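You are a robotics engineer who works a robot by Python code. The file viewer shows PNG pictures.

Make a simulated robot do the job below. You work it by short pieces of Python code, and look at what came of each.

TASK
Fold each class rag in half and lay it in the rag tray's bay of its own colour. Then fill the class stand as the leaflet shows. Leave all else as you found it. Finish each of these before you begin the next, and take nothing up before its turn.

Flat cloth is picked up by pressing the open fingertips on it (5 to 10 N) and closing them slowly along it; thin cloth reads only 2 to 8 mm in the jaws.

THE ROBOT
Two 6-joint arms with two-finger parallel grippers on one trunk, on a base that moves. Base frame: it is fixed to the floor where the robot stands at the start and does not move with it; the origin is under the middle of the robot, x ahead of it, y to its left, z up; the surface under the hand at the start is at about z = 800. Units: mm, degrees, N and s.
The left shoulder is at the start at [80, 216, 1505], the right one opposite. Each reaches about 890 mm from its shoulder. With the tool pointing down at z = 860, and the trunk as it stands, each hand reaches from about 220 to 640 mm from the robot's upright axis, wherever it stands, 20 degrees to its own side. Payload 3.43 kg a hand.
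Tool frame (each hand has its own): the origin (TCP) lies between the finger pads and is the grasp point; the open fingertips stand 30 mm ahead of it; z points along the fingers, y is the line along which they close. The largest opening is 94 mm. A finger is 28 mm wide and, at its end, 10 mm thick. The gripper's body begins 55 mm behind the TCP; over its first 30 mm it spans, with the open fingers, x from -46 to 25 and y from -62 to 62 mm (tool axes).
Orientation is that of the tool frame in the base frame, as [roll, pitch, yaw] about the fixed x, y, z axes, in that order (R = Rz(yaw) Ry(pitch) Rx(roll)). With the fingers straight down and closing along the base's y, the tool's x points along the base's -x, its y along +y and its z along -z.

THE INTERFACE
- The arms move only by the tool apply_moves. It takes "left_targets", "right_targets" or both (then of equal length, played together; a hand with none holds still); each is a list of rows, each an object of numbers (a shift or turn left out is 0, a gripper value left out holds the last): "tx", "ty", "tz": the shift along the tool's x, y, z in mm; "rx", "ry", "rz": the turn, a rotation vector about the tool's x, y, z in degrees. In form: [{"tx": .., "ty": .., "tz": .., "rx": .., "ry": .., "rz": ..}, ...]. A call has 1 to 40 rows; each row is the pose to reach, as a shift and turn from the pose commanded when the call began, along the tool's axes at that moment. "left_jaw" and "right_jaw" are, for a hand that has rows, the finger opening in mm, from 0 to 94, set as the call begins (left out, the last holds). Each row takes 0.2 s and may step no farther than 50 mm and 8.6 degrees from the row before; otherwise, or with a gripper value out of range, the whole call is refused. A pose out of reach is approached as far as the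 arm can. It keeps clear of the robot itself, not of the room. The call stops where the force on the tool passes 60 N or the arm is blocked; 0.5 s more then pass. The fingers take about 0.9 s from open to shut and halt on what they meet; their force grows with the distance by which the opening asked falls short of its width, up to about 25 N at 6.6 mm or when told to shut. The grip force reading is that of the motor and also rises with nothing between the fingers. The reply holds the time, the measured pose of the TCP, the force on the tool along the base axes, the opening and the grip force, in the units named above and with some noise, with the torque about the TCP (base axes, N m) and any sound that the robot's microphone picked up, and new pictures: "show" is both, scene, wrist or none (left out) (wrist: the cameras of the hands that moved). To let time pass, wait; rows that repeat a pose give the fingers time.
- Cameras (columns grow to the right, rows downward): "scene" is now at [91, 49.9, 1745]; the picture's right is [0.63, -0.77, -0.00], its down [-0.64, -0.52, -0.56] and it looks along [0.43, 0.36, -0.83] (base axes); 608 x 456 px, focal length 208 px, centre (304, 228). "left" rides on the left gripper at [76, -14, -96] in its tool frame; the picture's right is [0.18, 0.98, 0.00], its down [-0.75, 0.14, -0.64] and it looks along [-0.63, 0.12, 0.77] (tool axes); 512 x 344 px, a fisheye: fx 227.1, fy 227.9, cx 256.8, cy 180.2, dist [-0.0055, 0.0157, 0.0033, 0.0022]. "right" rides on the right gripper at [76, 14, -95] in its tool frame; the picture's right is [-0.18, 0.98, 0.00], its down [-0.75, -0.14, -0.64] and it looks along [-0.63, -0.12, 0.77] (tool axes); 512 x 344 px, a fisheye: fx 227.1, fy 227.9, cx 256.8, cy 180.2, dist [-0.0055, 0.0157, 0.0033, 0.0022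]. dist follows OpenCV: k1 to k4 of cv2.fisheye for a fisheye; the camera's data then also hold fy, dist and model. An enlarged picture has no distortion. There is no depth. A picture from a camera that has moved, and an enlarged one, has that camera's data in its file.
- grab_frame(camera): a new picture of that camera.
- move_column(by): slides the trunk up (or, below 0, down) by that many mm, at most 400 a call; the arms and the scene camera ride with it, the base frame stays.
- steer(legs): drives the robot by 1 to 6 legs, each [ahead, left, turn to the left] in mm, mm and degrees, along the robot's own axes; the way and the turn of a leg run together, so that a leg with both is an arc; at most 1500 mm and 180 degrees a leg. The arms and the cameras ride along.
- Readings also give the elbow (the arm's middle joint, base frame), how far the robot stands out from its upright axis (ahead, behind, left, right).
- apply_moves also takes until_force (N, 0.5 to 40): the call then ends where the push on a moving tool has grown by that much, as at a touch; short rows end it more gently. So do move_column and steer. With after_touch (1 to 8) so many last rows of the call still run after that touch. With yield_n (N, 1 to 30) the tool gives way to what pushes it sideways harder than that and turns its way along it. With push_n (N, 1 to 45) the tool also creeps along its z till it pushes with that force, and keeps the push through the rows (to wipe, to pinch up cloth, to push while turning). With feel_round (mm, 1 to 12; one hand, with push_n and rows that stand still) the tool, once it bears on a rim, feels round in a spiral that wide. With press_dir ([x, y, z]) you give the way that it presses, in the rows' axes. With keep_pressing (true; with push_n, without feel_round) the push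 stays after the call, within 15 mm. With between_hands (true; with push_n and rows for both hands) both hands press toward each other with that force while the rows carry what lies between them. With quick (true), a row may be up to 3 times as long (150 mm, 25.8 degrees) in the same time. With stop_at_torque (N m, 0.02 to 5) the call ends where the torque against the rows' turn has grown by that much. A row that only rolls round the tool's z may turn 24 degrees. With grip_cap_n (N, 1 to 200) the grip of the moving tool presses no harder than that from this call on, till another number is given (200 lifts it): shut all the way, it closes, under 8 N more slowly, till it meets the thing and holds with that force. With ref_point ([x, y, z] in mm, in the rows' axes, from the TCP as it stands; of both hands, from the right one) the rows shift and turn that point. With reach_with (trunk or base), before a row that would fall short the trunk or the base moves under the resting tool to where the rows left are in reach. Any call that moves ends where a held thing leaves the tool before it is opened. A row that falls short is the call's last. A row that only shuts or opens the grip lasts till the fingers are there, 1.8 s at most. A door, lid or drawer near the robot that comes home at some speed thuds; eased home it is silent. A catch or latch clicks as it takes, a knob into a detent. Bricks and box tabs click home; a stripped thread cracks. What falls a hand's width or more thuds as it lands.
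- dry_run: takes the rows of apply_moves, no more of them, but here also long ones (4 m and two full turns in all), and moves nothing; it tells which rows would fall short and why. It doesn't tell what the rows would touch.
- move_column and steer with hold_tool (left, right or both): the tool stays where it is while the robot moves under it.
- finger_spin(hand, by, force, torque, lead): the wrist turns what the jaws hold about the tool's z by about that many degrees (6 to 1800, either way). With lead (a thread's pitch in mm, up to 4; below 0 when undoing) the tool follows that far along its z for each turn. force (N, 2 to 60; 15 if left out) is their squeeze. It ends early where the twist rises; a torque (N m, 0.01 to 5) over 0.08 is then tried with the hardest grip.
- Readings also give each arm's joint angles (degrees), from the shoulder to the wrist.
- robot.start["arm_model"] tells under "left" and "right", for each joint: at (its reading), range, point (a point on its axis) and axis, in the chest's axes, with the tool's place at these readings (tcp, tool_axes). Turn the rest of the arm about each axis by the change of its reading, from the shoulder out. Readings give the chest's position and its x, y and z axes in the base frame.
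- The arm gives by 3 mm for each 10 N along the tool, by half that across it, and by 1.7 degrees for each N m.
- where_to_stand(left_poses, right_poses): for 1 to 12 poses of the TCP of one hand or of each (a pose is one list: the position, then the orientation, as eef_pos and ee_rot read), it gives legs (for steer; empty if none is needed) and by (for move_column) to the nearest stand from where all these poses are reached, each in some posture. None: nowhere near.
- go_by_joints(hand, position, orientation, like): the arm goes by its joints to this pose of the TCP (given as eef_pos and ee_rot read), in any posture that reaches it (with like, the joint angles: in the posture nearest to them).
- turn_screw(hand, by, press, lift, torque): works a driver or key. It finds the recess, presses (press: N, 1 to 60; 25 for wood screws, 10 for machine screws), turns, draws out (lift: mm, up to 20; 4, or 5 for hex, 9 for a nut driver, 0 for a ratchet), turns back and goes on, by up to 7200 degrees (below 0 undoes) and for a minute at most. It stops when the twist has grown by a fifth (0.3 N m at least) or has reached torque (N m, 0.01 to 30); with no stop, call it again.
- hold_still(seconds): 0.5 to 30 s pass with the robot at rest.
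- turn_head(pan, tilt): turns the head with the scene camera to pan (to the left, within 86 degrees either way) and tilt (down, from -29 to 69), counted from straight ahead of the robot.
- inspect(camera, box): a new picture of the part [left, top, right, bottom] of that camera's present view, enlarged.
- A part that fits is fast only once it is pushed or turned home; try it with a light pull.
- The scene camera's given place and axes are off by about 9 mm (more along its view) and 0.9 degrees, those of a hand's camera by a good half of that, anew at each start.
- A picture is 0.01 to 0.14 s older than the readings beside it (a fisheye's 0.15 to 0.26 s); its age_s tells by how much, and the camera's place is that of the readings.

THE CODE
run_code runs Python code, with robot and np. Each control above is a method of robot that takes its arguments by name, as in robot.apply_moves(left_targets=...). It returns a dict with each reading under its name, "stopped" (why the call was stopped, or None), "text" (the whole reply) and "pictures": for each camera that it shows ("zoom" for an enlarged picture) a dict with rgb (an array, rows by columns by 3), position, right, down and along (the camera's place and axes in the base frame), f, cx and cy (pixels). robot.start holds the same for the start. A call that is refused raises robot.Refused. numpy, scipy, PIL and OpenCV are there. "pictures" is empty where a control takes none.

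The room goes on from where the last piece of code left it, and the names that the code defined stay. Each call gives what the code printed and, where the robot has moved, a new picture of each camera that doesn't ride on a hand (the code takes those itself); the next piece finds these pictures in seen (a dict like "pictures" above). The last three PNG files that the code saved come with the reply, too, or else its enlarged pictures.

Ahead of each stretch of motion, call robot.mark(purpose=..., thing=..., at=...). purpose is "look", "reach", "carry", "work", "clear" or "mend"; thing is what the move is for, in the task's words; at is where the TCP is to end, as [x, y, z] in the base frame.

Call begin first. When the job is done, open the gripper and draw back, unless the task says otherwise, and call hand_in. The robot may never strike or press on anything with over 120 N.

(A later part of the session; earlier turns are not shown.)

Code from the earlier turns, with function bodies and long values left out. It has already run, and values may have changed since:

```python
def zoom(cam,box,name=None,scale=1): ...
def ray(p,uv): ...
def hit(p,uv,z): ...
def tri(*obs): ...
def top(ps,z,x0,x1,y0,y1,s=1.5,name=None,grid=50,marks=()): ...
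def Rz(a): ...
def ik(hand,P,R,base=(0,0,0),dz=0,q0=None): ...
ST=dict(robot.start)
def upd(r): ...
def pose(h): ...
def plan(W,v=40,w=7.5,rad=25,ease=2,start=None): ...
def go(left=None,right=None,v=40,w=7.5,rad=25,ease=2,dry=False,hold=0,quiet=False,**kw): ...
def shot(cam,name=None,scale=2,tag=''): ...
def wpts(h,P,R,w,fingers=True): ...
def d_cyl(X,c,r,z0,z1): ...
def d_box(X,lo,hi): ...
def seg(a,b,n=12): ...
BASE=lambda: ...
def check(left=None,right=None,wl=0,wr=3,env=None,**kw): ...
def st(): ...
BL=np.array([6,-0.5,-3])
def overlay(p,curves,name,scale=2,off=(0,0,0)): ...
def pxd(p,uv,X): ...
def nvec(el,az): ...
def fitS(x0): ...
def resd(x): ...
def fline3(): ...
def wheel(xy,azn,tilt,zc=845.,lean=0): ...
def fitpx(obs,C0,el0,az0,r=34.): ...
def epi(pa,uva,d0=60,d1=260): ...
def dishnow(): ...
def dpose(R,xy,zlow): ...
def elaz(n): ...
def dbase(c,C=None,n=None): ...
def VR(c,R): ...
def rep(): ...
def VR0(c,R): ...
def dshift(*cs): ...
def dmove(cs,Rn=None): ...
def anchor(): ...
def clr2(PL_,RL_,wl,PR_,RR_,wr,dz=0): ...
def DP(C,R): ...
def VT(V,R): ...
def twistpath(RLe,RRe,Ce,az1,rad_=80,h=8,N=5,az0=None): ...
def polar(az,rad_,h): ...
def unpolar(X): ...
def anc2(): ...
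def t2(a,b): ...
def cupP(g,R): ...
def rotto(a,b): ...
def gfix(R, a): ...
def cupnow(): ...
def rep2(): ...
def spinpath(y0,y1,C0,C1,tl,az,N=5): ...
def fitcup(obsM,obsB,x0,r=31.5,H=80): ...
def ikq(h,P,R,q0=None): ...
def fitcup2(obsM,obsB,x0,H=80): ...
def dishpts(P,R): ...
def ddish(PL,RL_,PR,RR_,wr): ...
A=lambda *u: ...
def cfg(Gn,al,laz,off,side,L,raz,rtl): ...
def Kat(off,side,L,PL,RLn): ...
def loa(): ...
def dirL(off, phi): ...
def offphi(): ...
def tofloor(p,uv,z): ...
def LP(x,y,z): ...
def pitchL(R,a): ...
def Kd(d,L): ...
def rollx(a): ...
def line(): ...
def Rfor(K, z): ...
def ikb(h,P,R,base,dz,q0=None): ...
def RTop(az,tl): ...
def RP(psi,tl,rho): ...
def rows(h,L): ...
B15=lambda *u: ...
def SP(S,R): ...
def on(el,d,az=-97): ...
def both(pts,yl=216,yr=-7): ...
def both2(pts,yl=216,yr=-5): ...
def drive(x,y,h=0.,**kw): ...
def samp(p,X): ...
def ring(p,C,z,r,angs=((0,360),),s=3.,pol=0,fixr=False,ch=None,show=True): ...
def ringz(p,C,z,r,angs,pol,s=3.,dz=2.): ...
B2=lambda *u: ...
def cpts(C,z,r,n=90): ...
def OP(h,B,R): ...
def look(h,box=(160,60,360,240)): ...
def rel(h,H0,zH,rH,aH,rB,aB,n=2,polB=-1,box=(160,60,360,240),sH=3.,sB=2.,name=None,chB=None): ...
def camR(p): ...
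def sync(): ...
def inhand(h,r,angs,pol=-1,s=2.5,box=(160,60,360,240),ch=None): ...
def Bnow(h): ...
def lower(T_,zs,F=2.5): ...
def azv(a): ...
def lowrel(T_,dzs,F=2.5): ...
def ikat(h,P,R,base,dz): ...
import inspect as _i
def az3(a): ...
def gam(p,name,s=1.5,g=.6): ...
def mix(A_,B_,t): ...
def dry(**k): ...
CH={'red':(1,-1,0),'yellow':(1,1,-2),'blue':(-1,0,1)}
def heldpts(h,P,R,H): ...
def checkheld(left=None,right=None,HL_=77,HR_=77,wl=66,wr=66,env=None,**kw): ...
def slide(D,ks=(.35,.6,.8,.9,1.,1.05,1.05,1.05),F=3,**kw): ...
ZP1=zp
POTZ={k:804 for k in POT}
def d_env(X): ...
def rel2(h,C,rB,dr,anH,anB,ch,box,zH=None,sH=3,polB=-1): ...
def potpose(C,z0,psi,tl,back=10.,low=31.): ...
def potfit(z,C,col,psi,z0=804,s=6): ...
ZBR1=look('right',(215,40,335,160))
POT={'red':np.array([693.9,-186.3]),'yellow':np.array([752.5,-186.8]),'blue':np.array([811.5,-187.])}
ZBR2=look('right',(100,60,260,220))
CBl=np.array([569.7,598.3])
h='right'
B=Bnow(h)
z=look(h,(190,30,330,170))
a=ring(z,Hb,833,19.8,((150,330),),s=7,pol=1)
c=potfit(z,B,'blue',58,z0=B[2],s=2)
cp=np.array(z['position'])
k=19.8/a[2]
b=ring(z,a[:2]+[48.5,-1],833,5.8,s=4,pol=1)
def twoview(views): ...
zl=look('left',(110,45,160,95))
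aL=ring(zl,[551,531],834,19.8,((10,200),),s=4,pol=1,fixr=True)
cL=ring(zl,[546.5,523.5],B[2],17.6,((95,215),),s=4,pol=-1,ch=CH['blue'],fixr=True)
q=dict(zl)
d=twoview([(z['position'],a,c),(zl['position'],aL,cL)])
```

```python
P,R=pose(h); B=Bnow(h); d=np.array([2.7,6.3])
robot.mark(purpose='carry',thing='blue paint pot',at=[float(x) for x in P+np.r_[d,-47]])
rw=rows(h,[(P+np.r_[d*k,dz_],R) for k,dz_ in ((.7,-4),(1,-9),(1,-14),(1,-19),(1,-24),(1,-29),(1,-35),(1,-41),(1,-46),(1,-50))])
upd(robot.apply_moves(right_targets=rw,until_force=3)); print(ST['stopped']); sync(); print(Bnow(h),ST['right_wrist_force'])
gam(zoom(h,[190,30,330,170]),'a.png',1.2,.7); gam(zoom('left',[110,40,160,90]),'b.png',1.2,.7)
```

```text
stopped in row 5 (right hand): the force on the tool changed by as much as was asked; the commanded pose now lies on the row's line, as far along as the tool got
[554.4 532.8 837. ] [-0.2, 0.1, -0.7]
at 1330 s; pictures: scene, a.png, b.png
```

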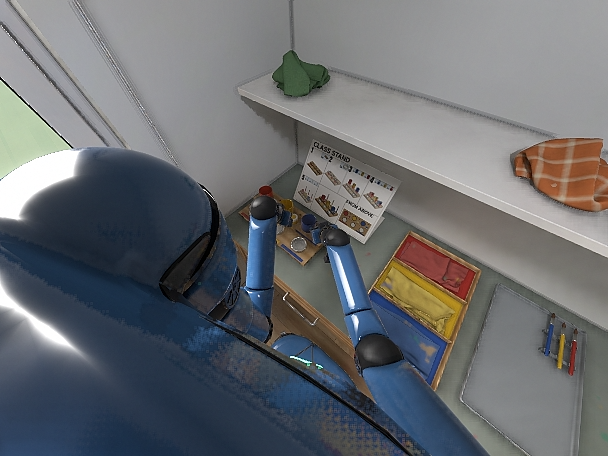

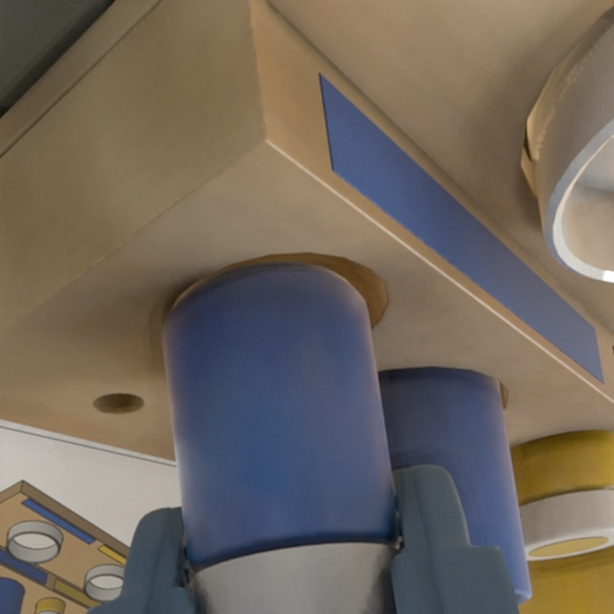

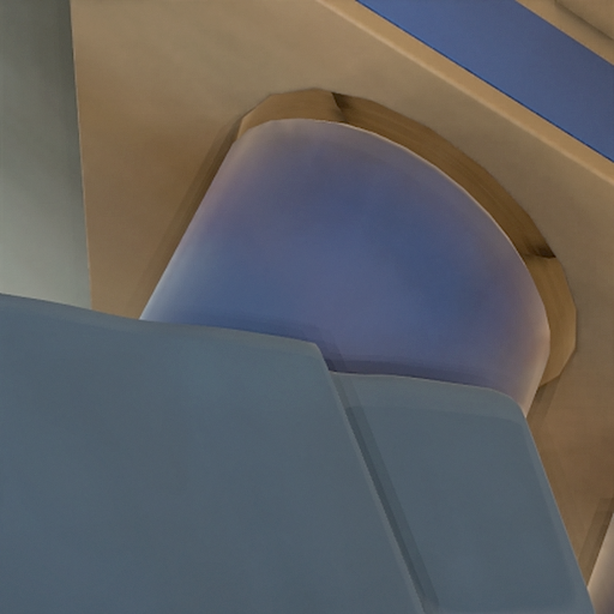

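```python
robot.mark(purpose='work',thing='blue paint pot',at=[float(x) for x in pose(h)[0]+np.array([-2.6,.4,-29])])
slide({h:(-2.6,0.4)},ks=(.4,.7,.9,1,1,1,1),F=3)
gam(zoom(h,[190,30,330,170]),'a.png',1.2,.7)
```

```text
None [('right', array([551.7, 533.7, 829.8]), [0.8, 0.6, -0.6], [0.02, -0.01, -0.01])]
at 1332 s; pictures: scene, a.png
```

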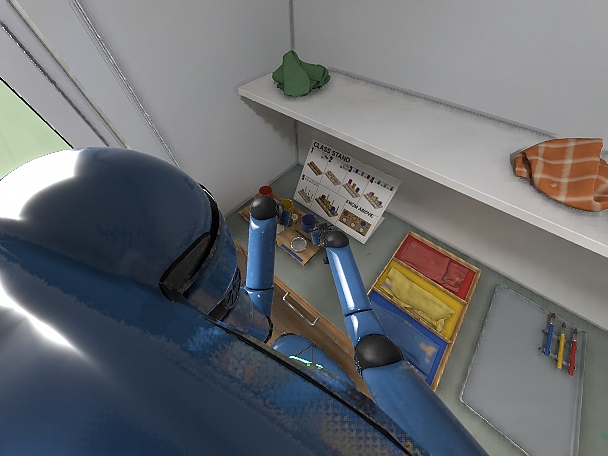

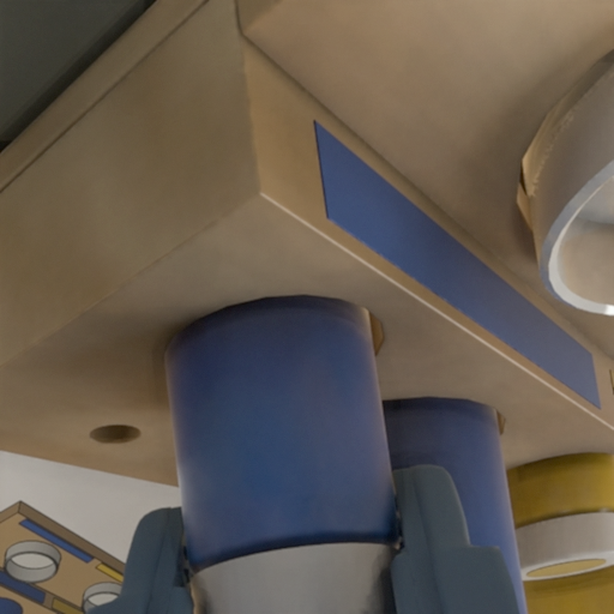

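```python
lowrel({h:(-0.4,0.4)},[-5,-10,-15,-19,-22,-25],F=3.5); sync(); print(Bnow(h))
gam(zoom(h,[170,40,350,220]),'a.png',1.2,.7)
```

```text
stopped in row 6 (right hand): the force on the tool changed by as much as was asked; the commanded pose now lies on the row's line, as far along as the tool got [('right', array([550.7, 534.4, 807.9]), [0.4, -0.5, -0.1])]
[551.2 534.6 808.2]
at 1334 s; pictures: scene, a.png
```

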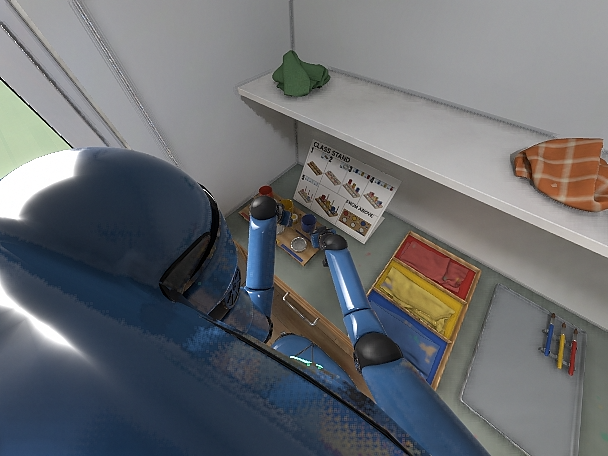

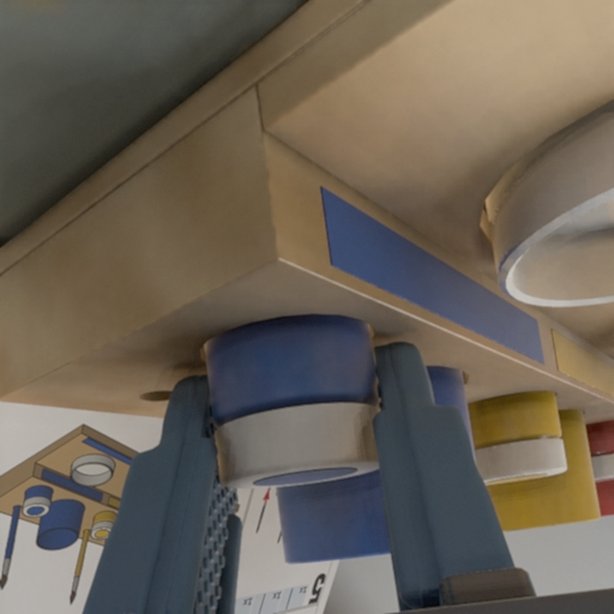

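```python
POT['blue']=np.array([551.,534.5]); POTZ['blue']=807
gam(ZBR2,'a.png',2,.8)
z=ZBR1; print(z['position'],ZBR2['position'],ZP1['position'])
pts={'red':[(240,268),(319,850),(330,932),(337,981)],'yellow':[(467,222),(478,826),(481,910),(483,962)],'blue':[(734,294),(639,852),(624,930),(616,981)]}
for k,v in pts.items(): print(k,[hit(z,np.array(p)/2,818).round(1).tolist() for p in v])
print('width',np.linalg.norm(hit(z,(436/2,330/2),818)-hit(z,(503/2,330/2),818)),np.linalg.norm(hit(z,(453/2,780/2),818)-hit(z,(503/2,780/2),818)))
print('rest1 foot',hit(z,(370/2,345/2),804),'top near',hit(z,(370/2,400/2),813),'top far',hit(z,(370/2,455/2),813))
print('rest2 foot',hit(z,(390/2,680/2),804),'top near',hit(z,(390/2,730/2),813),'top far',hit(z,(390/2,765/2),813))
```

```text
[ 541.1 -351.1 1002. ] [ 608.4 -186.   985.2] [586.1 -11.1 968.4]
red [[669.5, -359.1, 818.0], [789.1, -360.1, 818.0], [817.6, -360.4, 818.0], [837.1, -360.5, 818.0]]
yellow [[667.1, -330.8, 818.0], [787.2, -329.3, 818.0], [815.6, -328.7, 818.0], [835.8, -328.2, 818.0]]
blue [[681.2, -296.2, 818.0], [801.3, -297.2, 818.0], [829.1, -297.8, 818.0], [849.9, -297.9, 818.0]]
width 8.843908759070457 9.331459881946023
rest1 foot [ 693.  -343.1  804. ] top near [ 694.6 -344.   813. ] top far [ 703.8 -344.5  813. ]
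rest2 foot [ 760.4 -343.6  804. ] top near [ 763.1 -344.6  813. ] top far [ 772.6 -345.1  813. ]
at 1334 s; pictures: a.png
```

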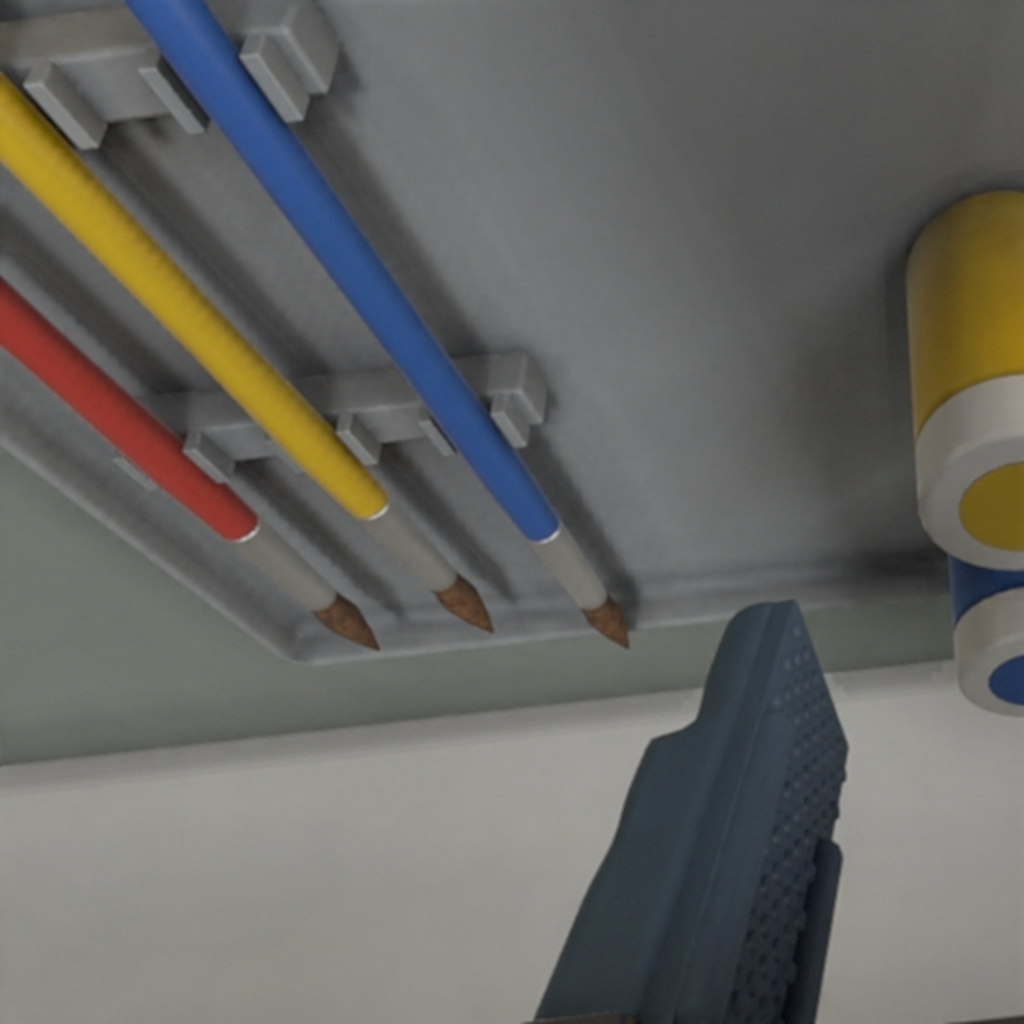

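```python
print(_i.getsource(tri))
for k,p1,p2 in (('red tip',(337,981),(379,649)),('yel tip',(483,962),(492,631)),('blue tip',(616,981),(628,648)),('blue fer',(639,850),(542,531)),('yel fer',(478,824),(373,509)),('red fer',(319,848),(243,530)),
                ('peg1 far top',(757,437),(296,122)),('peg1 near top',(765,381),(253,62)),('peg2 far top',(696,755),(521,446)),('peg2 near',(701,722),(500,414))):
    print(k,tri([(ZBR1,np.array(p1)/2),(ZBR2,np.array(p2)/2)]))
am=robot.start['arm_model']['right']; print({k:v for k,v in am.items() if k!='joints'} if isinstance(am,dict) else am)
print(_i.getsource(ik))
```

```text
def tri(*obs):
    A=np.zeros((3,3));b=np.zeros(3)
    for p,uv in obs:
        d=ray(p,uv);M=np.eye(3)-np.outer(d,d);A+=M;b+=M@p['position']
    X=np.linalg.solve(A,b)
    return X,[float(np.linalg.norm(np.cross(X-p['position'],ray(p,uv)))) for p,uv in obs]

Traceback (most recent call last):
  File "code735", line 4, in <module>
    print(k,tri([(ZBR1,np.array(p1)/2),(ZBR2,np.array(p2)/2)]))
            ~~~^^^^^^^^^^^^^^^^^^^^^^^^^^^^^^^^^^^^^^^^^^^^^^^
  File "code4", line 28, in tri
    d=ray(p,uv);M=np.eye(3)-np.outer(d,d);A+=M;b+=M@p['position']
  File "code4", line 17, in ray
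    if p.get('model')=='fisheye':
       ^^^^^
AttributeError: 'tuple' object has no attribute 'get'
at 1334 s; pictures: none, as the robot has not moved
```

```python
for k,p1,p2 in (('red tip',(337,981),(379,649)),('yel tip',(483,962),(492,631)),('blue tip',(616,981),(628,648)),('blue fer',(639,850),(542,531)),('yel fer',(478,824),(373,509)),('red fer',(319,848),(243,530)),
                ('peg1 far top',(757,437),(296,122)),('peg1 near top',(765,381),(253,62)),('peg2 far top',(696,755),(521,446)),('peg2 near',(701,722),(500,414))):
    X,e=tri((ZBR1,np.array(p1)/2),(ZBR2,np.array(p2)/2)); print(k,X.round(1),np.round(e,1))
print(robot.start['arm_model']['right'])
print(ST['stands out'],ST['trunk travel left (down, up)'])
```

```text
red tip [ 842.7 -360.6  814.1] [0.3 0.3]
yel tip [ 839.7 -327.8  815. ] [0.5 0.5]
blue tip [ 854.5 -297.   814.9] [0.3 0.3]
blue fer [ 803.  -296.6  815.6] [0.6 0.6]
yel fer [ 789.8 -329.   815. ] [0.4 0.4]
red fer [ 791.3 -360.1  815.2] [0.6 0.6]
peg1 far top [ 706.1 -288.6  815.3] [0.3 0.3]
peg1 near top [ 697.2 -288.9  815. ] [0.2 0.2]
peg2 far top [ 776.4 -288.5  815.1] [0.3 0.3]
peg2 near [ 767.7 -288.6  814.7] [0.4 0.4]
{'at': [-30.16, 27.66, 0.0, 73.86, 0.0, -101.53, 30.15], 'range': [[-107.0, 107.0], [-66.0, 124.0], [0.0, 0.0], [2.0, 147.0], [-164.0, 164.0], [-115.0, 115.0], [-172.0, 172.0]], 'point': [[79.7, -215.8, 102.1], [79.7, -215.8, 0.2], [123.4, -190.4, -96.1], [253.6, -114.7, -303.6], [346.1, -61.0, -319.5], [529.0, 45.3, -276.3], [529.0, 45.3, -346.3]], 'axis': [[0.0002, 0.0001, -1.0], [0.5024, -0.8647, 0.0], [0.0, 0.0, 0.0], [0.5024, -0.8647, 0.0], [0.8472, 0.4922, 0.2], [0.5024, -0.8647, 0.0001], [0.0002, 0.0, -1.0]], 'slides': [False, False, False, False, False, False, False], 'tcp': [529.1, 45.3, -481.3], 'tool_axes':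 [[-1.0, 0.0, -0.0002], [0.0, 1.0, 0.0], [0.0002, 0.0, -1.0]]}
[539.0, 374.0, 465.0, 343.0] [-696.0, 144.0]
at 1334 s; pictures: none, as the robot has not moved
```

```python
BR={'red':np.array([671,-359.5]),'yellow':np.array([669,-330.3]),'blue':np.array([683,-296.4])}
BH={'red':np.array([600.,800.]),'yellow':np.array([598.5,665.5]),'blue':np.array([598.,532.])}
def iksol(h,P,R,base,dz):
    chest=np.array([base[0],base[1],1505.6+dz]); out=[]
    sg=1 if h=='left' else -1
    w=Rz(base[2]).T@(np.array(P)-205*R[:,2]-chest)-np.array([80,216*sg,0]); az=np.degrees(np.arctan2(w[1],w[0]))
    for j5 in (-130,-45,0,45,130):
        for j6 in (-60,40):
            for j7 in (-150,0,150):
                q,e,pts_=ik(h,P,R,base=base,dz=dz,q0=[az*sg,20,0,80,j5,j6,j7])
                if e<.5 and not any(np.abs(q-o[0]).max()<3 for o in out): out.append((q,pts_))
    return [(q.round()[[0,1,3,4,5,6]].astype(int).tolist(),np.array(p[3]).round().astype(int).tolist()) for q,p in out]
Rk=RP(0,0,180); print(Rk.round(2), RP(6,90,180).round(2))
for cz in (1150,1200,1250):
    for h,col,by in (('right','blue',-215),('right','blue',-310),('left','yellow',-310),('left','yellow',-390),('left','red',-420)):
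        print(cz,h,col,by,iksol(h,np.array([745,BR[col][1],838.]),Rk,(52,by,0),cz-1505.6))
```

```text
[[ 1.  0.  0.]
 [ 0. -1.  0.]
 [ 0.  0. -1.]] [[ 0.   0.1  1. ]
 [ 0.  -1.   0.1]
 [ 1.   0.   0. ]]
1150 right blue -215 [([-12, 55, 55, 0, -110, -168], [441, -363, 970])]
1150 right blue -310 [([-21, 62, 41, 0, -102, -160], [447, -408, 1011])]
1150 left yellow -310 [([-21, 62, 39, 0, -102, -159], [448, -216, 1016])]
1150 left yellow -390 [([-14, 56, 53, 0, -109, -166], [442, -253, 976])]
1150 left red -420 [([-14, 56, 53, 0, -109, -166], [442, -283, 976])]
1200 right blue -215 [([-12, 52, 50, 0, -103, -168], [435, -364, 1009])]
1200 right blue -310 [([-21, 61, 33, 0, -94, -160], [446, -408, 1058])]
1200 left yellow -310 [([-21, 62, 31, 0, -93, -159], [447, -216, 1064])]
1200 left yellow -390 [([-14, 54, 48, 0, -102, -166], [436, -252, 1016])]
1200 left red -420 [([-14, 54, 48, 0, -102, -166], [436, -281, 1016])]
1250 right blue -215 [([-12, 52, 42, 0, -94, -168], [433, -365, 1056])]
1250 right blue -310 []
1250 left yellow -310 []
1250 left yellow -390 [([-14, 54, 39, 0, -93, -166], [436, -252, 1065])]
1250 left red -420 [([-14, 54, 39, 0, -93, -166], [436, -281, 1065])]
at 1334 s; pictures: none, as the robot has not moved
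```

```python
def brpose(H,psi,zt,dist=75,pitch=90):
    R=RP(psi,pitch,180); return np.r_[H,zt]-R@np.array([-dist,0,22.5]),R
for cz in (1200,1250,1365):
    for h,col,psi,b in (('left','red',6,(30,430,0)),('left','red',6,(30,330,0)),('left','yellow',6,(30,200,0)),('left','yellow',6,(30,300,0)),('right','blue',70,(40,200,0)),('right','blue',70,(40,330,0)),('right','blue',70,(40,430,0))):
        print(cz,h,col,b,iksol(h,*brpose(BH[col],psi,815),b,cz-1505.6))
```

```text
1200 left red (30, 430, 0) [([26, -9, 115, -127, 26, -50], [91, 636, 836]), ([26, -9, 115, 53, -26, 130], [91, 636, 836])]
1200 left red (30, 330, 0) [([41, 0, 106, -111, 38, -63], [136, 569, 838]), ([41, 0, 106, 69, -38, 117], [136, 569, 838])]
1200 left yellow (30, 200, 0) [([41, -1, 107, -112, 38, -63], [133, 436, 837]), ([41, -1, 107, 68, -38, 117], [133, 436, 837])]
1200 left yellow (30, 300, 0) [([26, -10, 116, -128, 25, -49], [88, 505, 837]), ([26, -10, 116, 52, -25, 131], [88, 505, 837])]
1200 right blue (40, 200, 0) [([-40, 28, 68, -99, 31, -79], [275, 114, 897]), ([-40, 28, 68, 81, -31, 101], [275, 114, 897])]
1200 right blue (40, 330, 0) [([-27, 15, 87, -103, 44, -73], [237, 174, 860]), ([-27, 15, 87, 77, -44, 107], [237, 174, 860])]
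1200 right blue (40, 430, 0) [([-15, 10, 94, -99, 57, -73], [213, 239, 849]), ([-15, 10, 94, 81, -57, 107], [213, 239, 849])]
1250 left red (30, 430, 0) [([26, -10, 107, -109, 22, -70], [87, 634, 887]), ([26, -10, 107, 71, -22, 110], [87, 634, 887])]
1250 left red (30, 330, 0) [([41, -1, 98, -100, 36, -78], [133, 566, 887]), ([41, -1, 98, 80, -36, 102], [133, 566, 887])]
1250 left yellow (30, 200, 0) [([41, -2, 99, -100, 35, -77], [130, 433, 887]), ([41, -2, 99, 80, -35, 102], [130, 433, 887])]
1250 left yellow (30, 300, 0) [([26, -10, 107, -109, 21, -69], [84, 503, 887]), ([26, -10, 107, 71, -21, 110], [84, 503, 887])]
1250 right blue (40, 200, 0) [([-40, 29, 57, -83, 30, -99], [279, 117, 951]), ([-40, 29, 57, 97, -30, 81], [279, 117, 951])]
1250 right blue (40, 330, 0) [([-27, 15, 78, -93, 43, -86], [236, 173, 910]), ([-27, 15, 78, 87, -43, 94], [236, 173, 910])]
1250 right blue (40, 430, 0) [([-15, 9, 86, -94, 56, -84], [211, 238, 898]), ([-15, 9, 86, 86, -56, 96], [211, 238, 898])]
1365 left red (30, 430, 0) [([26, -7, 83, -58, 24, -125], [105, 643, 1001]), ([26, -7, 83, 123, -24, 55], [105, 643, 1001])]
1365 left red (30, 330, 0) [([41, 2, 73, -71, 38, -114], [149, 580, 1005]), ([41, 2, 73, 109, -38, 66], [149, 580, 1005])]
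1365 left yellow (30, 200, 0) [([41, 2, 74, -70, 37, -114], [146, 447, 1004]), ([41, 2, 74, 110, -37, 66], [146, 447, 1004])]
1365 left yellow (30, 300, 0) [([26, -7, 84, -57, 24, -126], [102, 512, 1001]), ([26, -7, 83, 123, -24, 54], [102, 512, 1001])]
1365 right blue (40, 200, 0) []
1365 right blue (40, 330, 0) [([-27, 22, 47, -68, 47, -120], [270, 191, 1042]), ([-27, 22, 47, 112, -47, 60], [270, 191, 1042])]
1365 right blue (40, 430, 0) [([-15, 14, 58, -78, 57, -111], [238, 245, 1022]), ([-15, 14, 58, 102, -57, 69], [238, 245, 1022])]
at 1334 s; pictures: none, as the robot has not moved
```

```python
def simpath(h,W,base,cz,q0=None,start=None,v=40,rad=35,show=True):
    pl=plan({h:W},v=v,rad=rad,start={h:start} if start is not None else None)[h]
    q=np.array(ST[h+'_joint angles']) if q0 is None else np.array(q0,float); o=[]
    for P,R in pl:
        q,e,pts_=ik(h,P,R,base=base,dz=cz-1505.6,q0=q); fa=seg(pts_[3],pts_[5]); ua=seg(pts_[1],pts_[3])
        bench=min(d_box(fa,(320,-1500,0),(900,950,830))-48,d_box(ua,(320,-1500,0),(900,950,830))-58)
        o.append(np.r_[q[[0,1,3,4,5,6]],e,bench])
    o=np.array(o)
    if show: print(h,'rows',len(o),'q min',o[:,:6].min(0).round(),'max',o[:,:6].max(0).round(),'end',o[-1,:6].round(),'maxstep',np.abs(np.diff(o[:,:6],axis=0)).max().round(),'err',o[:,6].max().round(1),'bench',o[:,7].min().round())
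    return q,o
b=(52,140,0); cz=1180
G=np.array([745,BR['blue'][1],838.]); print(iksol('right',G,Rk,b,cz-1505.6))
for psi in (65,75):
    Pp,Rp_=brpose(BH['blue'],psi,812,62); X=wpts('right',Pp,Rp_,18); print(psi,Pp.round(),'pot',round(d_cyl(X,POT['blue'],19,800,866),1),'cup',round(d_cyl(X,CBl,32.5,800,885),1),'xmax',X[:,0].max().round(),'stand',round(d_box(X,(422,495,800),(627,917,834)),1),'zmin',X[:,2].min().round(),iksol('right',Pp,Rp_,b,cz-1505.6))
print()
for cz2 in (1180,1230):
  for b2 in ((-20,560,0),(-60,570,0)):
    print(cz2,b2,'L',iksol('left',*brpose(BH['red'],10,812,74),b2,cz2-1505.6),'R',iksol('right',*brpose(BH['yellow'],6,812,76),b2,cz2-1505.6))
print(iksol('left',np.array([745,BR['red'][1],838.]),Rk,(52,-335,0),-325),iksol('right',np.array([745,BR['yellow'][1],838.]),Rk,(52,-335,0),-325))
```

```text
[([20, 60, 39, 0, -99, 160], [445, -188, 1031])]
65 [588. 512. 874.] pot -2.1 cup 20.9 xmax 621.0 stand 17.5 zmin 824.0 [([-47, 33, 60, -99, 18, -81], [286, 91, 895]), ([-47, 33, 60, 81, -18, 99], [286, 91, 895])]
75 [592. 510. 874.] pot 0.6 cup 22.9 xmax 638.0 stand 25.0 zmin 824.0 [([-44, 36, 54, -90, 31, -90], [309, 93, 911]), ([-44, 36, 54, 90, -31, 90], [309, 93, 911])]

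1180 (-20, 560, 0) L [([-3, -5, 114, -34, -23, -148], [64, 775, 816]), ([-3, -5, 114, 146, 23, 32], [64, 775, 816])] R [([-44, 13, 93, -70, -40, -116], [144, 424, 835]), ([-44, 13, 93, 110, 40, 65], [144, 424, 835])]
1180 (-60, 570, 0) L [([-4, 1, 108, -38, -23, -145], [64, 782, 819]), ([-4, 1, 108, 142, 23, 35], [64, 782, 819])] R [([-39, 16, 88, -69, -36, -116], [127, 442, 843]), ([-39, 16, 88, 111, 36, 64], [127, 442, 843])]
1230 (-20, 560, 0) L [([-3, -6, 106, -52, -16, -129], [57, 776, 866]), ([-3, -6, 106, 128, 16, 51], [57, 776, 866])] R [([-44, 12, 85, -80, -38, -102], [141, 421, 883]), ([-44, 12, 85, 100, 38, 78], [141, 421, 883])]
1230 (-60, 570, 0) L [([-4, 0, 100, -55, -17, -126], [58, 783, 868]), ([-4, 0, 100, 124, 17, 54], [58, 783, 868])] R [([-39, 16, 80, -81, -34, -101], [125, 440, 892]), ([-39, 16, 80, 99, 34, 79], [125, 440, 892])]
[([-21, 63, 33, 0, -96, -159], [447, -243, 1047])] [([-20, 60, 39, 0, -99, -160], [444, -438, 1031])]
at 1334 s; pictures: none, as the robot has not moved
```

```python
for psi in (80,85):
    Pp,Rp_=brpose(BH['blue'],psi,814,63); X=wpts('right',Pp,Rp_,16); print(psi,Pp.round(),'pot',round(d_cyl(X,POT['blue'],19,800,866),1),'cup',round(d_cyl(X,CBl,32.5,800,885),1),'xmax',X[:,0].max().round(),'stand',round(d_box(X,(422,495,800),(627,917,834)),1),iksol('right',Pp,Rp_,(52,140,0),1180-1505.6))
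PR,RR_=pose('right'); PL,RL_=pose('left')
Rr=[(PR+np.array([-10,-16,30.]),RR_),(np.array([515,450,945.]),RP(50,42,0)),(np.array([570,260,925.]),RP(18,26,25)),(np.array([620,60,915.]),RP(-5,12,75)),(np.array([660,-130,910.]),RP(-14,4,135))]
print([np.degrees(np.arctan2(R[1,0],R[0,0])).round() for _,R in Rr])
A1=(np.array([455,700,985.]),RP(38,55,0)); A0=(PL,RL_)
L=[A0,mix(A0,A1,.1),mix(A0,A1,.4),mix(A0,A1,.7),A1]
q,o_=simpath('right',Rr,BASE(),1364); qL,_=simpath('left',L,BASE(),1364)
print(iksol('left',*A1,BASE(),1180-1505.6)[:1],iksol('right',*Rr[-1],BASE(),1180-1505.6))
o=check(left=L,right=Rr,wl=50,wr=50,v=42,rad=35); print(o.round()[:,:3].T)
print(dry(left=L,right=Rr,v=42,rad=35))
```

```text
80 [594. 510. 877.] pot 3.5 cup 24.5 xmax 646.0 stand 28.0 [([-42, 39, 49, -88, 38, -92], [323, 96, 922]), ([-42, 39, 49, 92, -38, 88], [323, 96, 922])]
85 [596. 510. 877.] pot 5.7 cup 25.8 xmax 653.0 stand 28.0 [([-40, 43, 43, -85, 45, -97], [340, 102, 939]), ([-40, 43, 43, 95, -45, 83], [340, 102, 940])]
[np.float64(-122.0), np.float64(-130.0), np.float64(171.0), np.float64(100.0), np.float64(31.0)]
right rows 31 q min [ -50.   13.   61.   -7. -102.  -10.] max [ 13.  30. 100.   7. -45. 136.] end [  13.   30.   75.   -0. -101.  136.] maxstep 12.0 err 0.0 bench 146.0
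left rows 6 q min [ 35. -12. 127.   4. -95.  -8.] max [ 42.  -5. 130.   5. -60.  -4.] end [ 42. -12. 127.   4. -60.  -4.] maxstep 10.0 err 0.0 bench 197.0
[([42, 10, 146, 3, -100, -2], [200, 485, 829])] []
rows 31 min envL,envR,arms,-ikL,-ikR [85.  5. 59. -0. -0.] at [ 0  0  0  4 28]
[[ 85.  85.  86.  86.  87.  87.  88.  88.  89.  89.  90.  90.  91.  91.  92.  93.  94.  95.  96.  97.  98.  98.  98.  98.  98.  98.  99.  97.  97.  96.  96.]
 [  5.  15.  50.  75.  86.  85.  80.  79.  78.  65.  61.  59.  57.  56.  55.  54.  53.  53.  52.  52.  52.  52.  52.  52.  52.  51.  52.  53.  56.  62.  66.]
 [ 59.  65.  72.  93. 118. 144. 171. 198. 220. 238. 249. 258. 264. 268. 273. 278. 283. 288. 294. 299. 303. 307. 309. 312. 313. 314. 314. 314. 314. 314. 314.]]
every row is in reach
at 1334 s; pictures: scene
```

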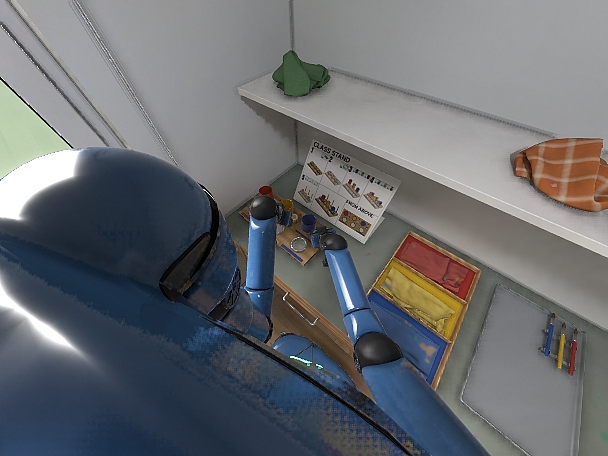

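```python
Rr=[(PR+np.array([-10,-16,30.]),RR_),(np.array([515,450,945.]),RP(50,42,0)),(np.array([575,260,925.]),RP(18,32,28)),(np.array([640,50,915.]),RP(-5,24,82)),(np.array([700,-165,905.]),RP(-14,17,145))]
A1=(np.array([535,745,970.]),RP(38,52,0))
L=[A0,mix(A0,A1,.1),mix(A0,A1,.4),mix(A0,A1,.7),A1]
q,o_=simpath('right',Rr,BASE(),1364); qL,_=simpath('left',L,BASE(),1364)
print(iksol('left',*A1,BASE(),1180-1505.6)[:1],iksol('right',*Rr[-1],BASE(),1180-1505.6))
o=check(left=L,right=Rr,wl=50,wr=50,v=42,rad=35); print(o.round()[:,:3].T)
print(dry(left=L,right=Rr,v=42,rad=35))
```

```text
right rows 32 q min [-50.  10.  61.  -9. -88. -10.] max [ 16.  30. 102.   7. -45. 144.] end [ 16.  30.  73.   0. -86. 144.] maxstep 12.0 err 0.0 bench 145.0
left rows 6 q min [ 35.  -4. 111.   1. -95.  -8.] max [ 38.   3. 129.   5. -61.  -1.] end [ 38.   3. 111.   1. -61.  -1.] maxstep 9.0 err 0.0 bench 169.0
[([38, 19, 127, 1, -95, 0], [248, 517, 851])] [([16, 40, 90, 0, -113, 144], [383, -80, 927])]
rows 32 min envL,envR,arms,-ikL,-ikR [55.  5. 59. -0. -0.] at [25  0  0 17 26]
[[ 84.  84.  82.  80.  79.  77.  75.  74.  73.  73.  72.  72.  73.  73.  74.  72.  69.  67.  64.  62.  60.  58.  57.  56.  55.  55.  55.  55.  55.  55.  55.
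   55.]
 [  5.  15.  49.  74.  85.  83.  78.  75.  80.  67.  59.  57.  55.  53.  52.  50.  49.  48.  48.  47.  47.  46.  46.  45.  44.  43.  44.  48.  57.  63.  63.
   63.]
 [ 59.  65.  73.  95. 120. 146. 173. 201. 223. 234. 246. 257. 268. 278. 287. 297. 304. 308. 312. 314. 315. 315. 315. 315. 315. 315. 315. 315. 315. 315. 315.
  315.]]
every row is in reach
at 1334 s; pictures: scene
```

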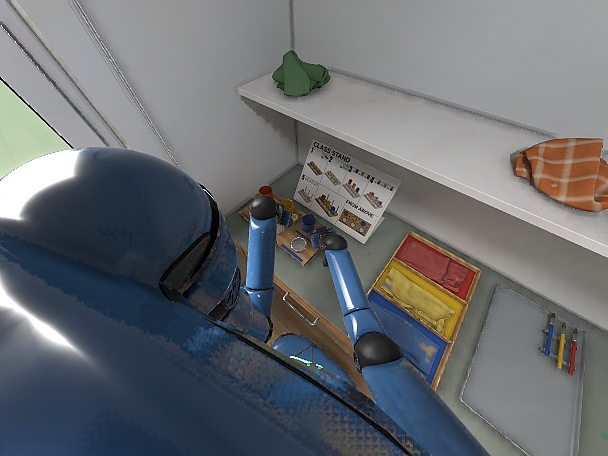

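```python
robot.mark(purpose='clear',thing='blue paint pot',at=[515.,450.,945.])
upd(robot.apply_moves(right_targets=[{}],right_jaw=50))
robot.mark(purpose='reach',thing='blue brush',at=[700.,-228.,905.])
go(left=L,right=Rr,v=42,rad=35); sync(); st()
ZS1=zoom('scene',[230,170,340,280],'a.png',1.5)
bx,by,bh=ST['robot x, y, heading']; cx,cy,cz=ST['chest position']; print(bx,by,bh,cx,cy,cz)
shot('left','b.png',2)
```

```text
t 1341.8 stopped: None chest [  49.2  203.5 1363.4]
  left [536.6 743.7 971.1] [ 179.7   51.7 -142.4] F [ 0.3 -1.1 -0.6] w 50.0 g 0.0 q [ 39.   3. 111.   1. -62.  -1.]
  right [ 704.8 -162.8  902. ] [170.4 -13.6  22.5] F [-0.6 -0.1  0. ] w 50.1 g 0.0 q [ 15.  30.  71.   0. -85. 144.]
  > left joints allow a turn about the tool's z of: [170.0, -170.0]
  > right joints allow a turn about the tool's z of: [20.0, -310.0]
t 1341.8 None | L tip [555.5 759.5 950.7] F [0.3, -1.1, -0.6] w 50.0 | R tip [ 711.  -168.   872.5] F [-0.6, -0.1, 0.0] w 50.1
47.4 201.7 0.5 49.2 203.5 1363.4
at 1342 s; pictures: scene, a.png, b.png
```

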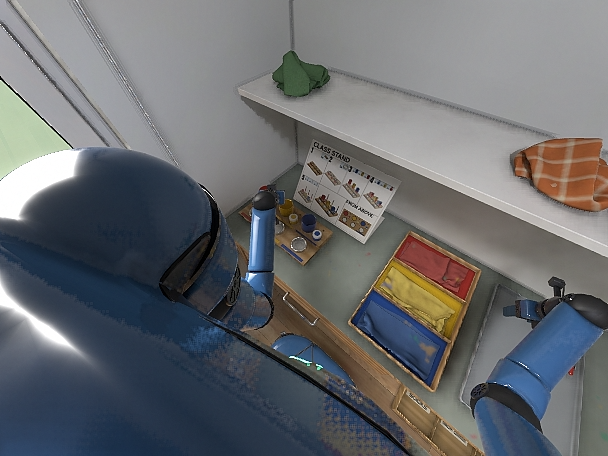

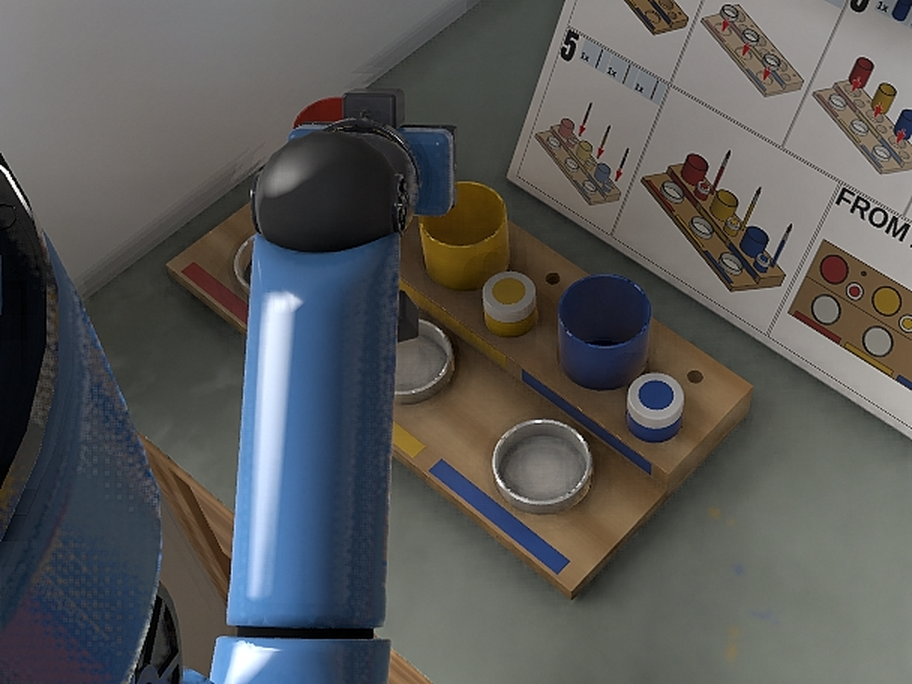

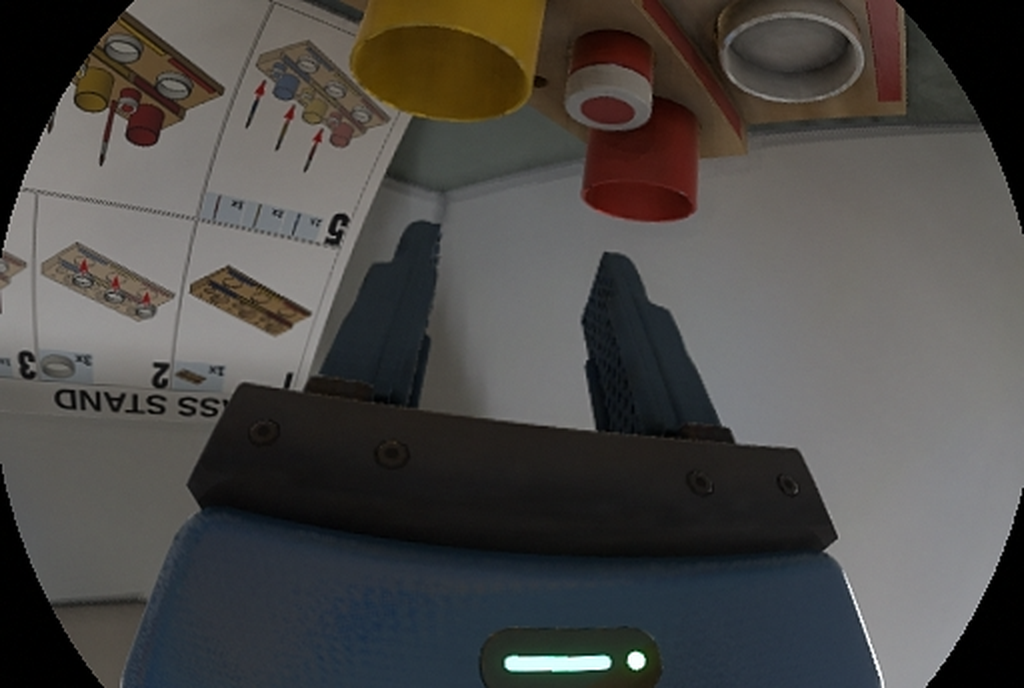

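```python
robot.mark(purpose='reach',thing='blue brush',at=[706.,-226.,902.])
drive(bx+3,by-63,0); sync(); st()
r=upd(robot.move_column(by=-164,hold_tool='both')); print(r['stopped']); sync(); st()
print(ST['chest position'],ST['left_elbow'],ST['right_elbow'],ST['left_joint angles'],ST['right_joint angles'])
shot('right','b.png',2)
```

```text
base [47.5, 137.8, 0.2] chest [51.8, 137.7, 1364.7] stopped None t 1343.4 stands out [717.0, 376.0, 584.0, 423.0]
t 1343.4 None | L tip [562.1 688.8 953.2] F [1.0, -0.8, -0.2] w 50.0 | R tip [ 710.9 -238.   871.8] F [-0.4, 0.1, 0.6] w 50.1
None
t 1346.2 None | L tip [561.6 693.4 952.7] F [-0.7, 0.8, -0.7] w 50.0 | R tip [ 710.8 -234.5  872.8] F [-0.3, -0.2, -0.4] w 50.1
[51.6, 140.7, 1203.0] [241.0, 441.2, 867.1] [376.3, -143.5, 943.2] [38.5, 16.7, 0.0, 126.5, 0.5, -91.1, -0.4] [15.4, 38.5, 0.0, 87.8, 0.6, -109.3, 143.9]
at 1346 s; pictures: scene, b.png
```

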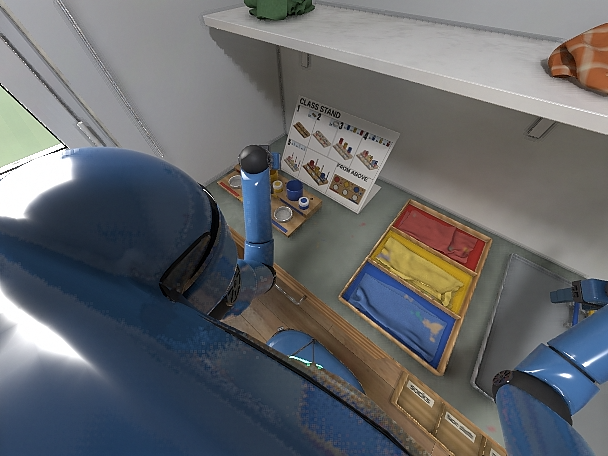

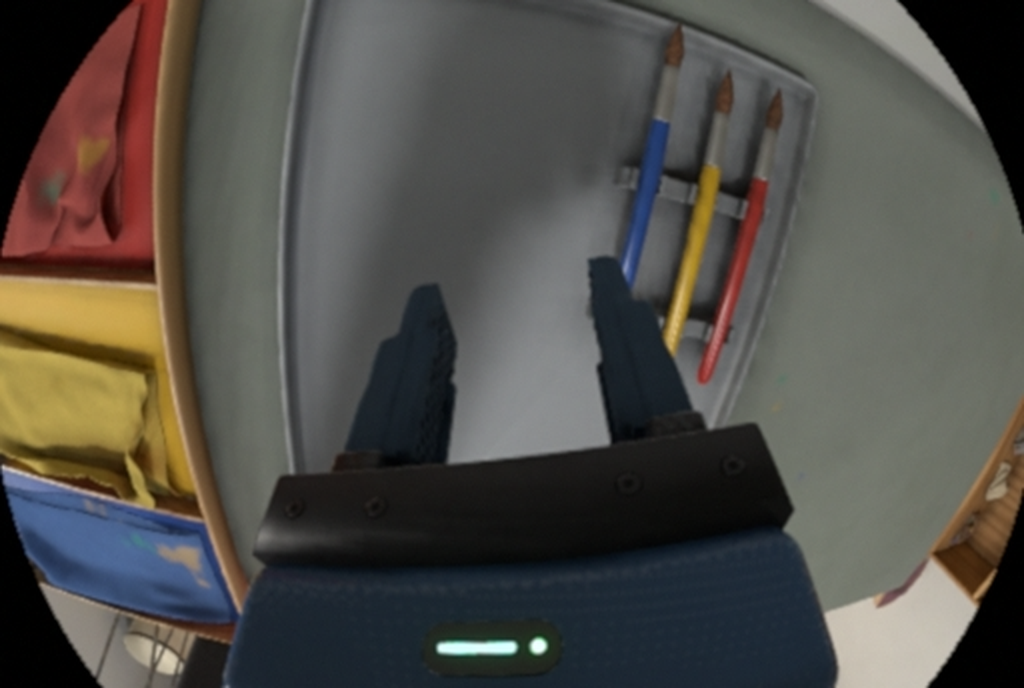

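```python
p=seen['scene']
for uv in ((536,138),(550,124),(545,117),(272,66),(262,46)):
    d=ray(p,uv); cp=np.array(p['position']); print(uv,[(cp+d*(x-cp[0])/d[0]).round().tolist() for x in (895,750)])
z=look('right',(290,0,420,200)); ZBR3=z
top([z],815.5,650,870,-385,-265,4,'a.png',20)
```

```text
(536, 138) [[895.0, 41.0, 1132.0], [750.0, 70.0, 1192.0]]
(550, 124) [[895.0, 41.0, 1169.0], [750.0, 70.0, 1222.0]]
(545, 117) [[895.0, 59.0, 1179.0], [750.0, 85.0, 1230.0]]
(272, 66) [[895.0, 982.0, 1092.0], [750.0, 829.0, 1160.0]]
(262, 46) [[895.0, 1029.0, 1152.0], [750.0, 867.0, 1208.0]]
Traceback (most recent call last):
  File "code744", line 4, in <module>
    z=look('right',(290,0,420,200)); ZBR3=z
  File "code637", line 13, in look
    p=cor(zoom(h,list(box)),h); p['tool']=pose(h); return p
  File "code148", line 3, in cor
    q=dict(p); q['position']=np.array(p['position'])-pose(h)[1]@(BL if h=='left' else BR); return q
                                                     ~~~~~~~~~~^^~~~~~~~~~~~~~~~~~~~~~~~~
ValueError: matmul: Input operand 1 does not have enough dimensions (has 0, gufunc core with signature (n?,k),(k,m?)->(n?,m?) requires 1)
at 1346 s; pictures: 2880_zoom.png
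```

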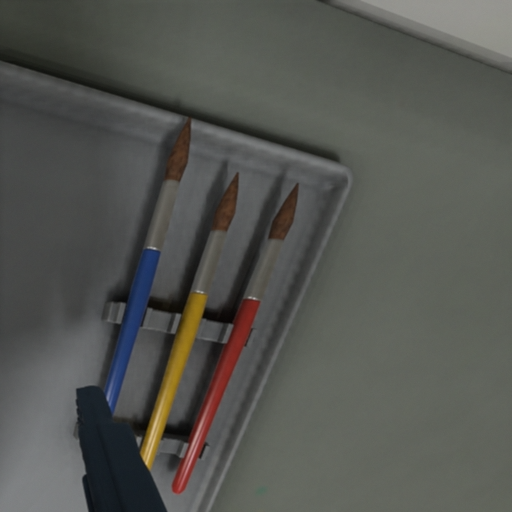

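```python
BRU=BR
raw=zoom('right',[290,0,420,200]); P,R=pose('right'); rt=R.T@(np.array(raw['position'])-P)
for zz in (ZBR1,ZBR2,ZP1):
    P_,R_=zz['tool']; print((rt-R_.T@(np.array(zz['position'])-P_)).round(3))
P_,R_=ZBR1['tool']; BR=rt-R_.T@(np.array(ZBR1['position'])-P_); print(BR,BL,rt)
z=look('right',(290,0,420,200)); ZBR3=z
top([z],815.5,650,870,-385,-265,4,'a.png',20)
```

```text
[-5.6  0.4  2.5]
[-5.6  0.4  2.5]
[-5.6  0.4  2.5]
[-5.6  0.4  2.5] [ 6.  -0.5 -3. ] [ 75.9  14.3 -95.4]
at 1346 s; pictures: a.png
```

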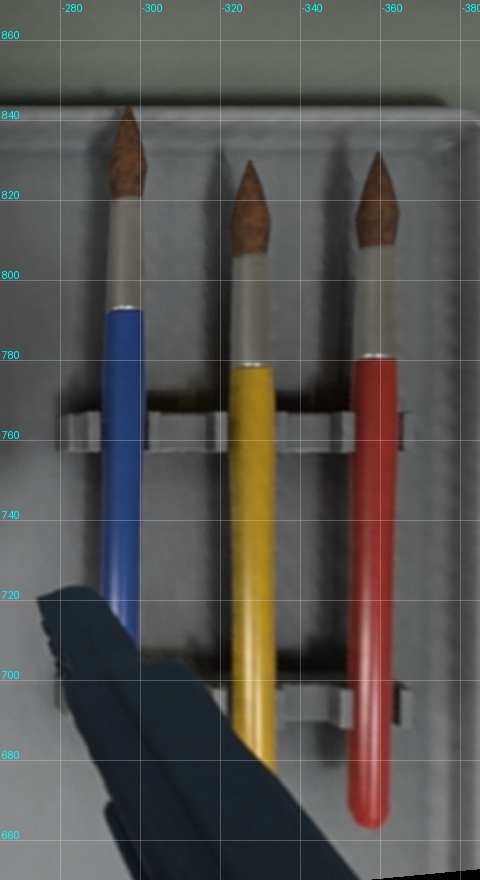

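```python
_de=d_env
def d_env(X): return min(_de(X),d_box(X,(820,25,1125),(900,75,1270)),d_box(X,(740,25,1185),(900,75,1270)),d_box(X,(660,25,1235),(900,75,1270)))
BRBOX=[((655,-370,800),(850,-280,821))]
h='right'; Rk=RP(-0.9,0,180); G=np.array([737,-295.2,868.])
Rr=[(G+np.array([-6,10,14.]),RP(-3,3,176)),(G,Rk)]
q,o_=simpath(h,Rr+[(G-[0,0,31],Rk)],BASE(),1203,v=25,rad=15)
o=check(right=Rr,wl=50,wr=50,v=25,rad=15); assert o[:,:3].min()>12
t=dry(right=Rr+[(G-[-5,0,32],Rk)],v=25,rad=15); print(t); assert 'every row' in t
robot.mark(purpose='reach',thing='blue brush',at=[float(x) for x in G])
go(right=Rr,v=25,rad=15,right_jaw=22); sync(); st()
z=look(h,(150,20,370,240)); ZBR4=z; gam(z,'b.png',1.5,.8); top([z],815.5,650,870,-345,-255,4,'a.png',10)
```

```text
right rows 8 q min [  16.   39.   40.   -0. -109.  145.] max [ 20.  58.  85.   1. -97. 161.] end [ 20.  57.  40.  -0. -97. 161.] maxstep 11.0 err 0.0 bench 59.0
rows 6 min envL,envR,arms,-ikL,-ikR [ 57.  17. 315.  -0.  -0.] at [0 5 5 0 1]
every row is in reach
t 1348.4 stopped: None chest [  51.5  140.7 1203.1]
  left [542.8 677.3 970.4] [ 179.8   52.  -142.5] F [ 0.3 -0.3  0.8] w 50.0 g 0.0 q [ 38.  17. 126.   0. -91.  -0.]
  right [ 736.1 -294.7  869.8] [-179.9    0.1   -1. ] F [0.4 0.1 0.7] w 24.7 g 0.0 q [  20.   58.   45.    0. -103.  161.]
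  > right joints allow a turn about the tool's z of: [10.0, -330.0]
t 1348.4 None | L tip [561.7 692.9 953.4] F [0.3, -0.3, 0.8] w 50.0 | R tip [ 735.8 -295.5  839.2] F [0.4, 0.1, 0.7] w 24.7
at 1348 s; pictures: scene, b.png, a.png
```

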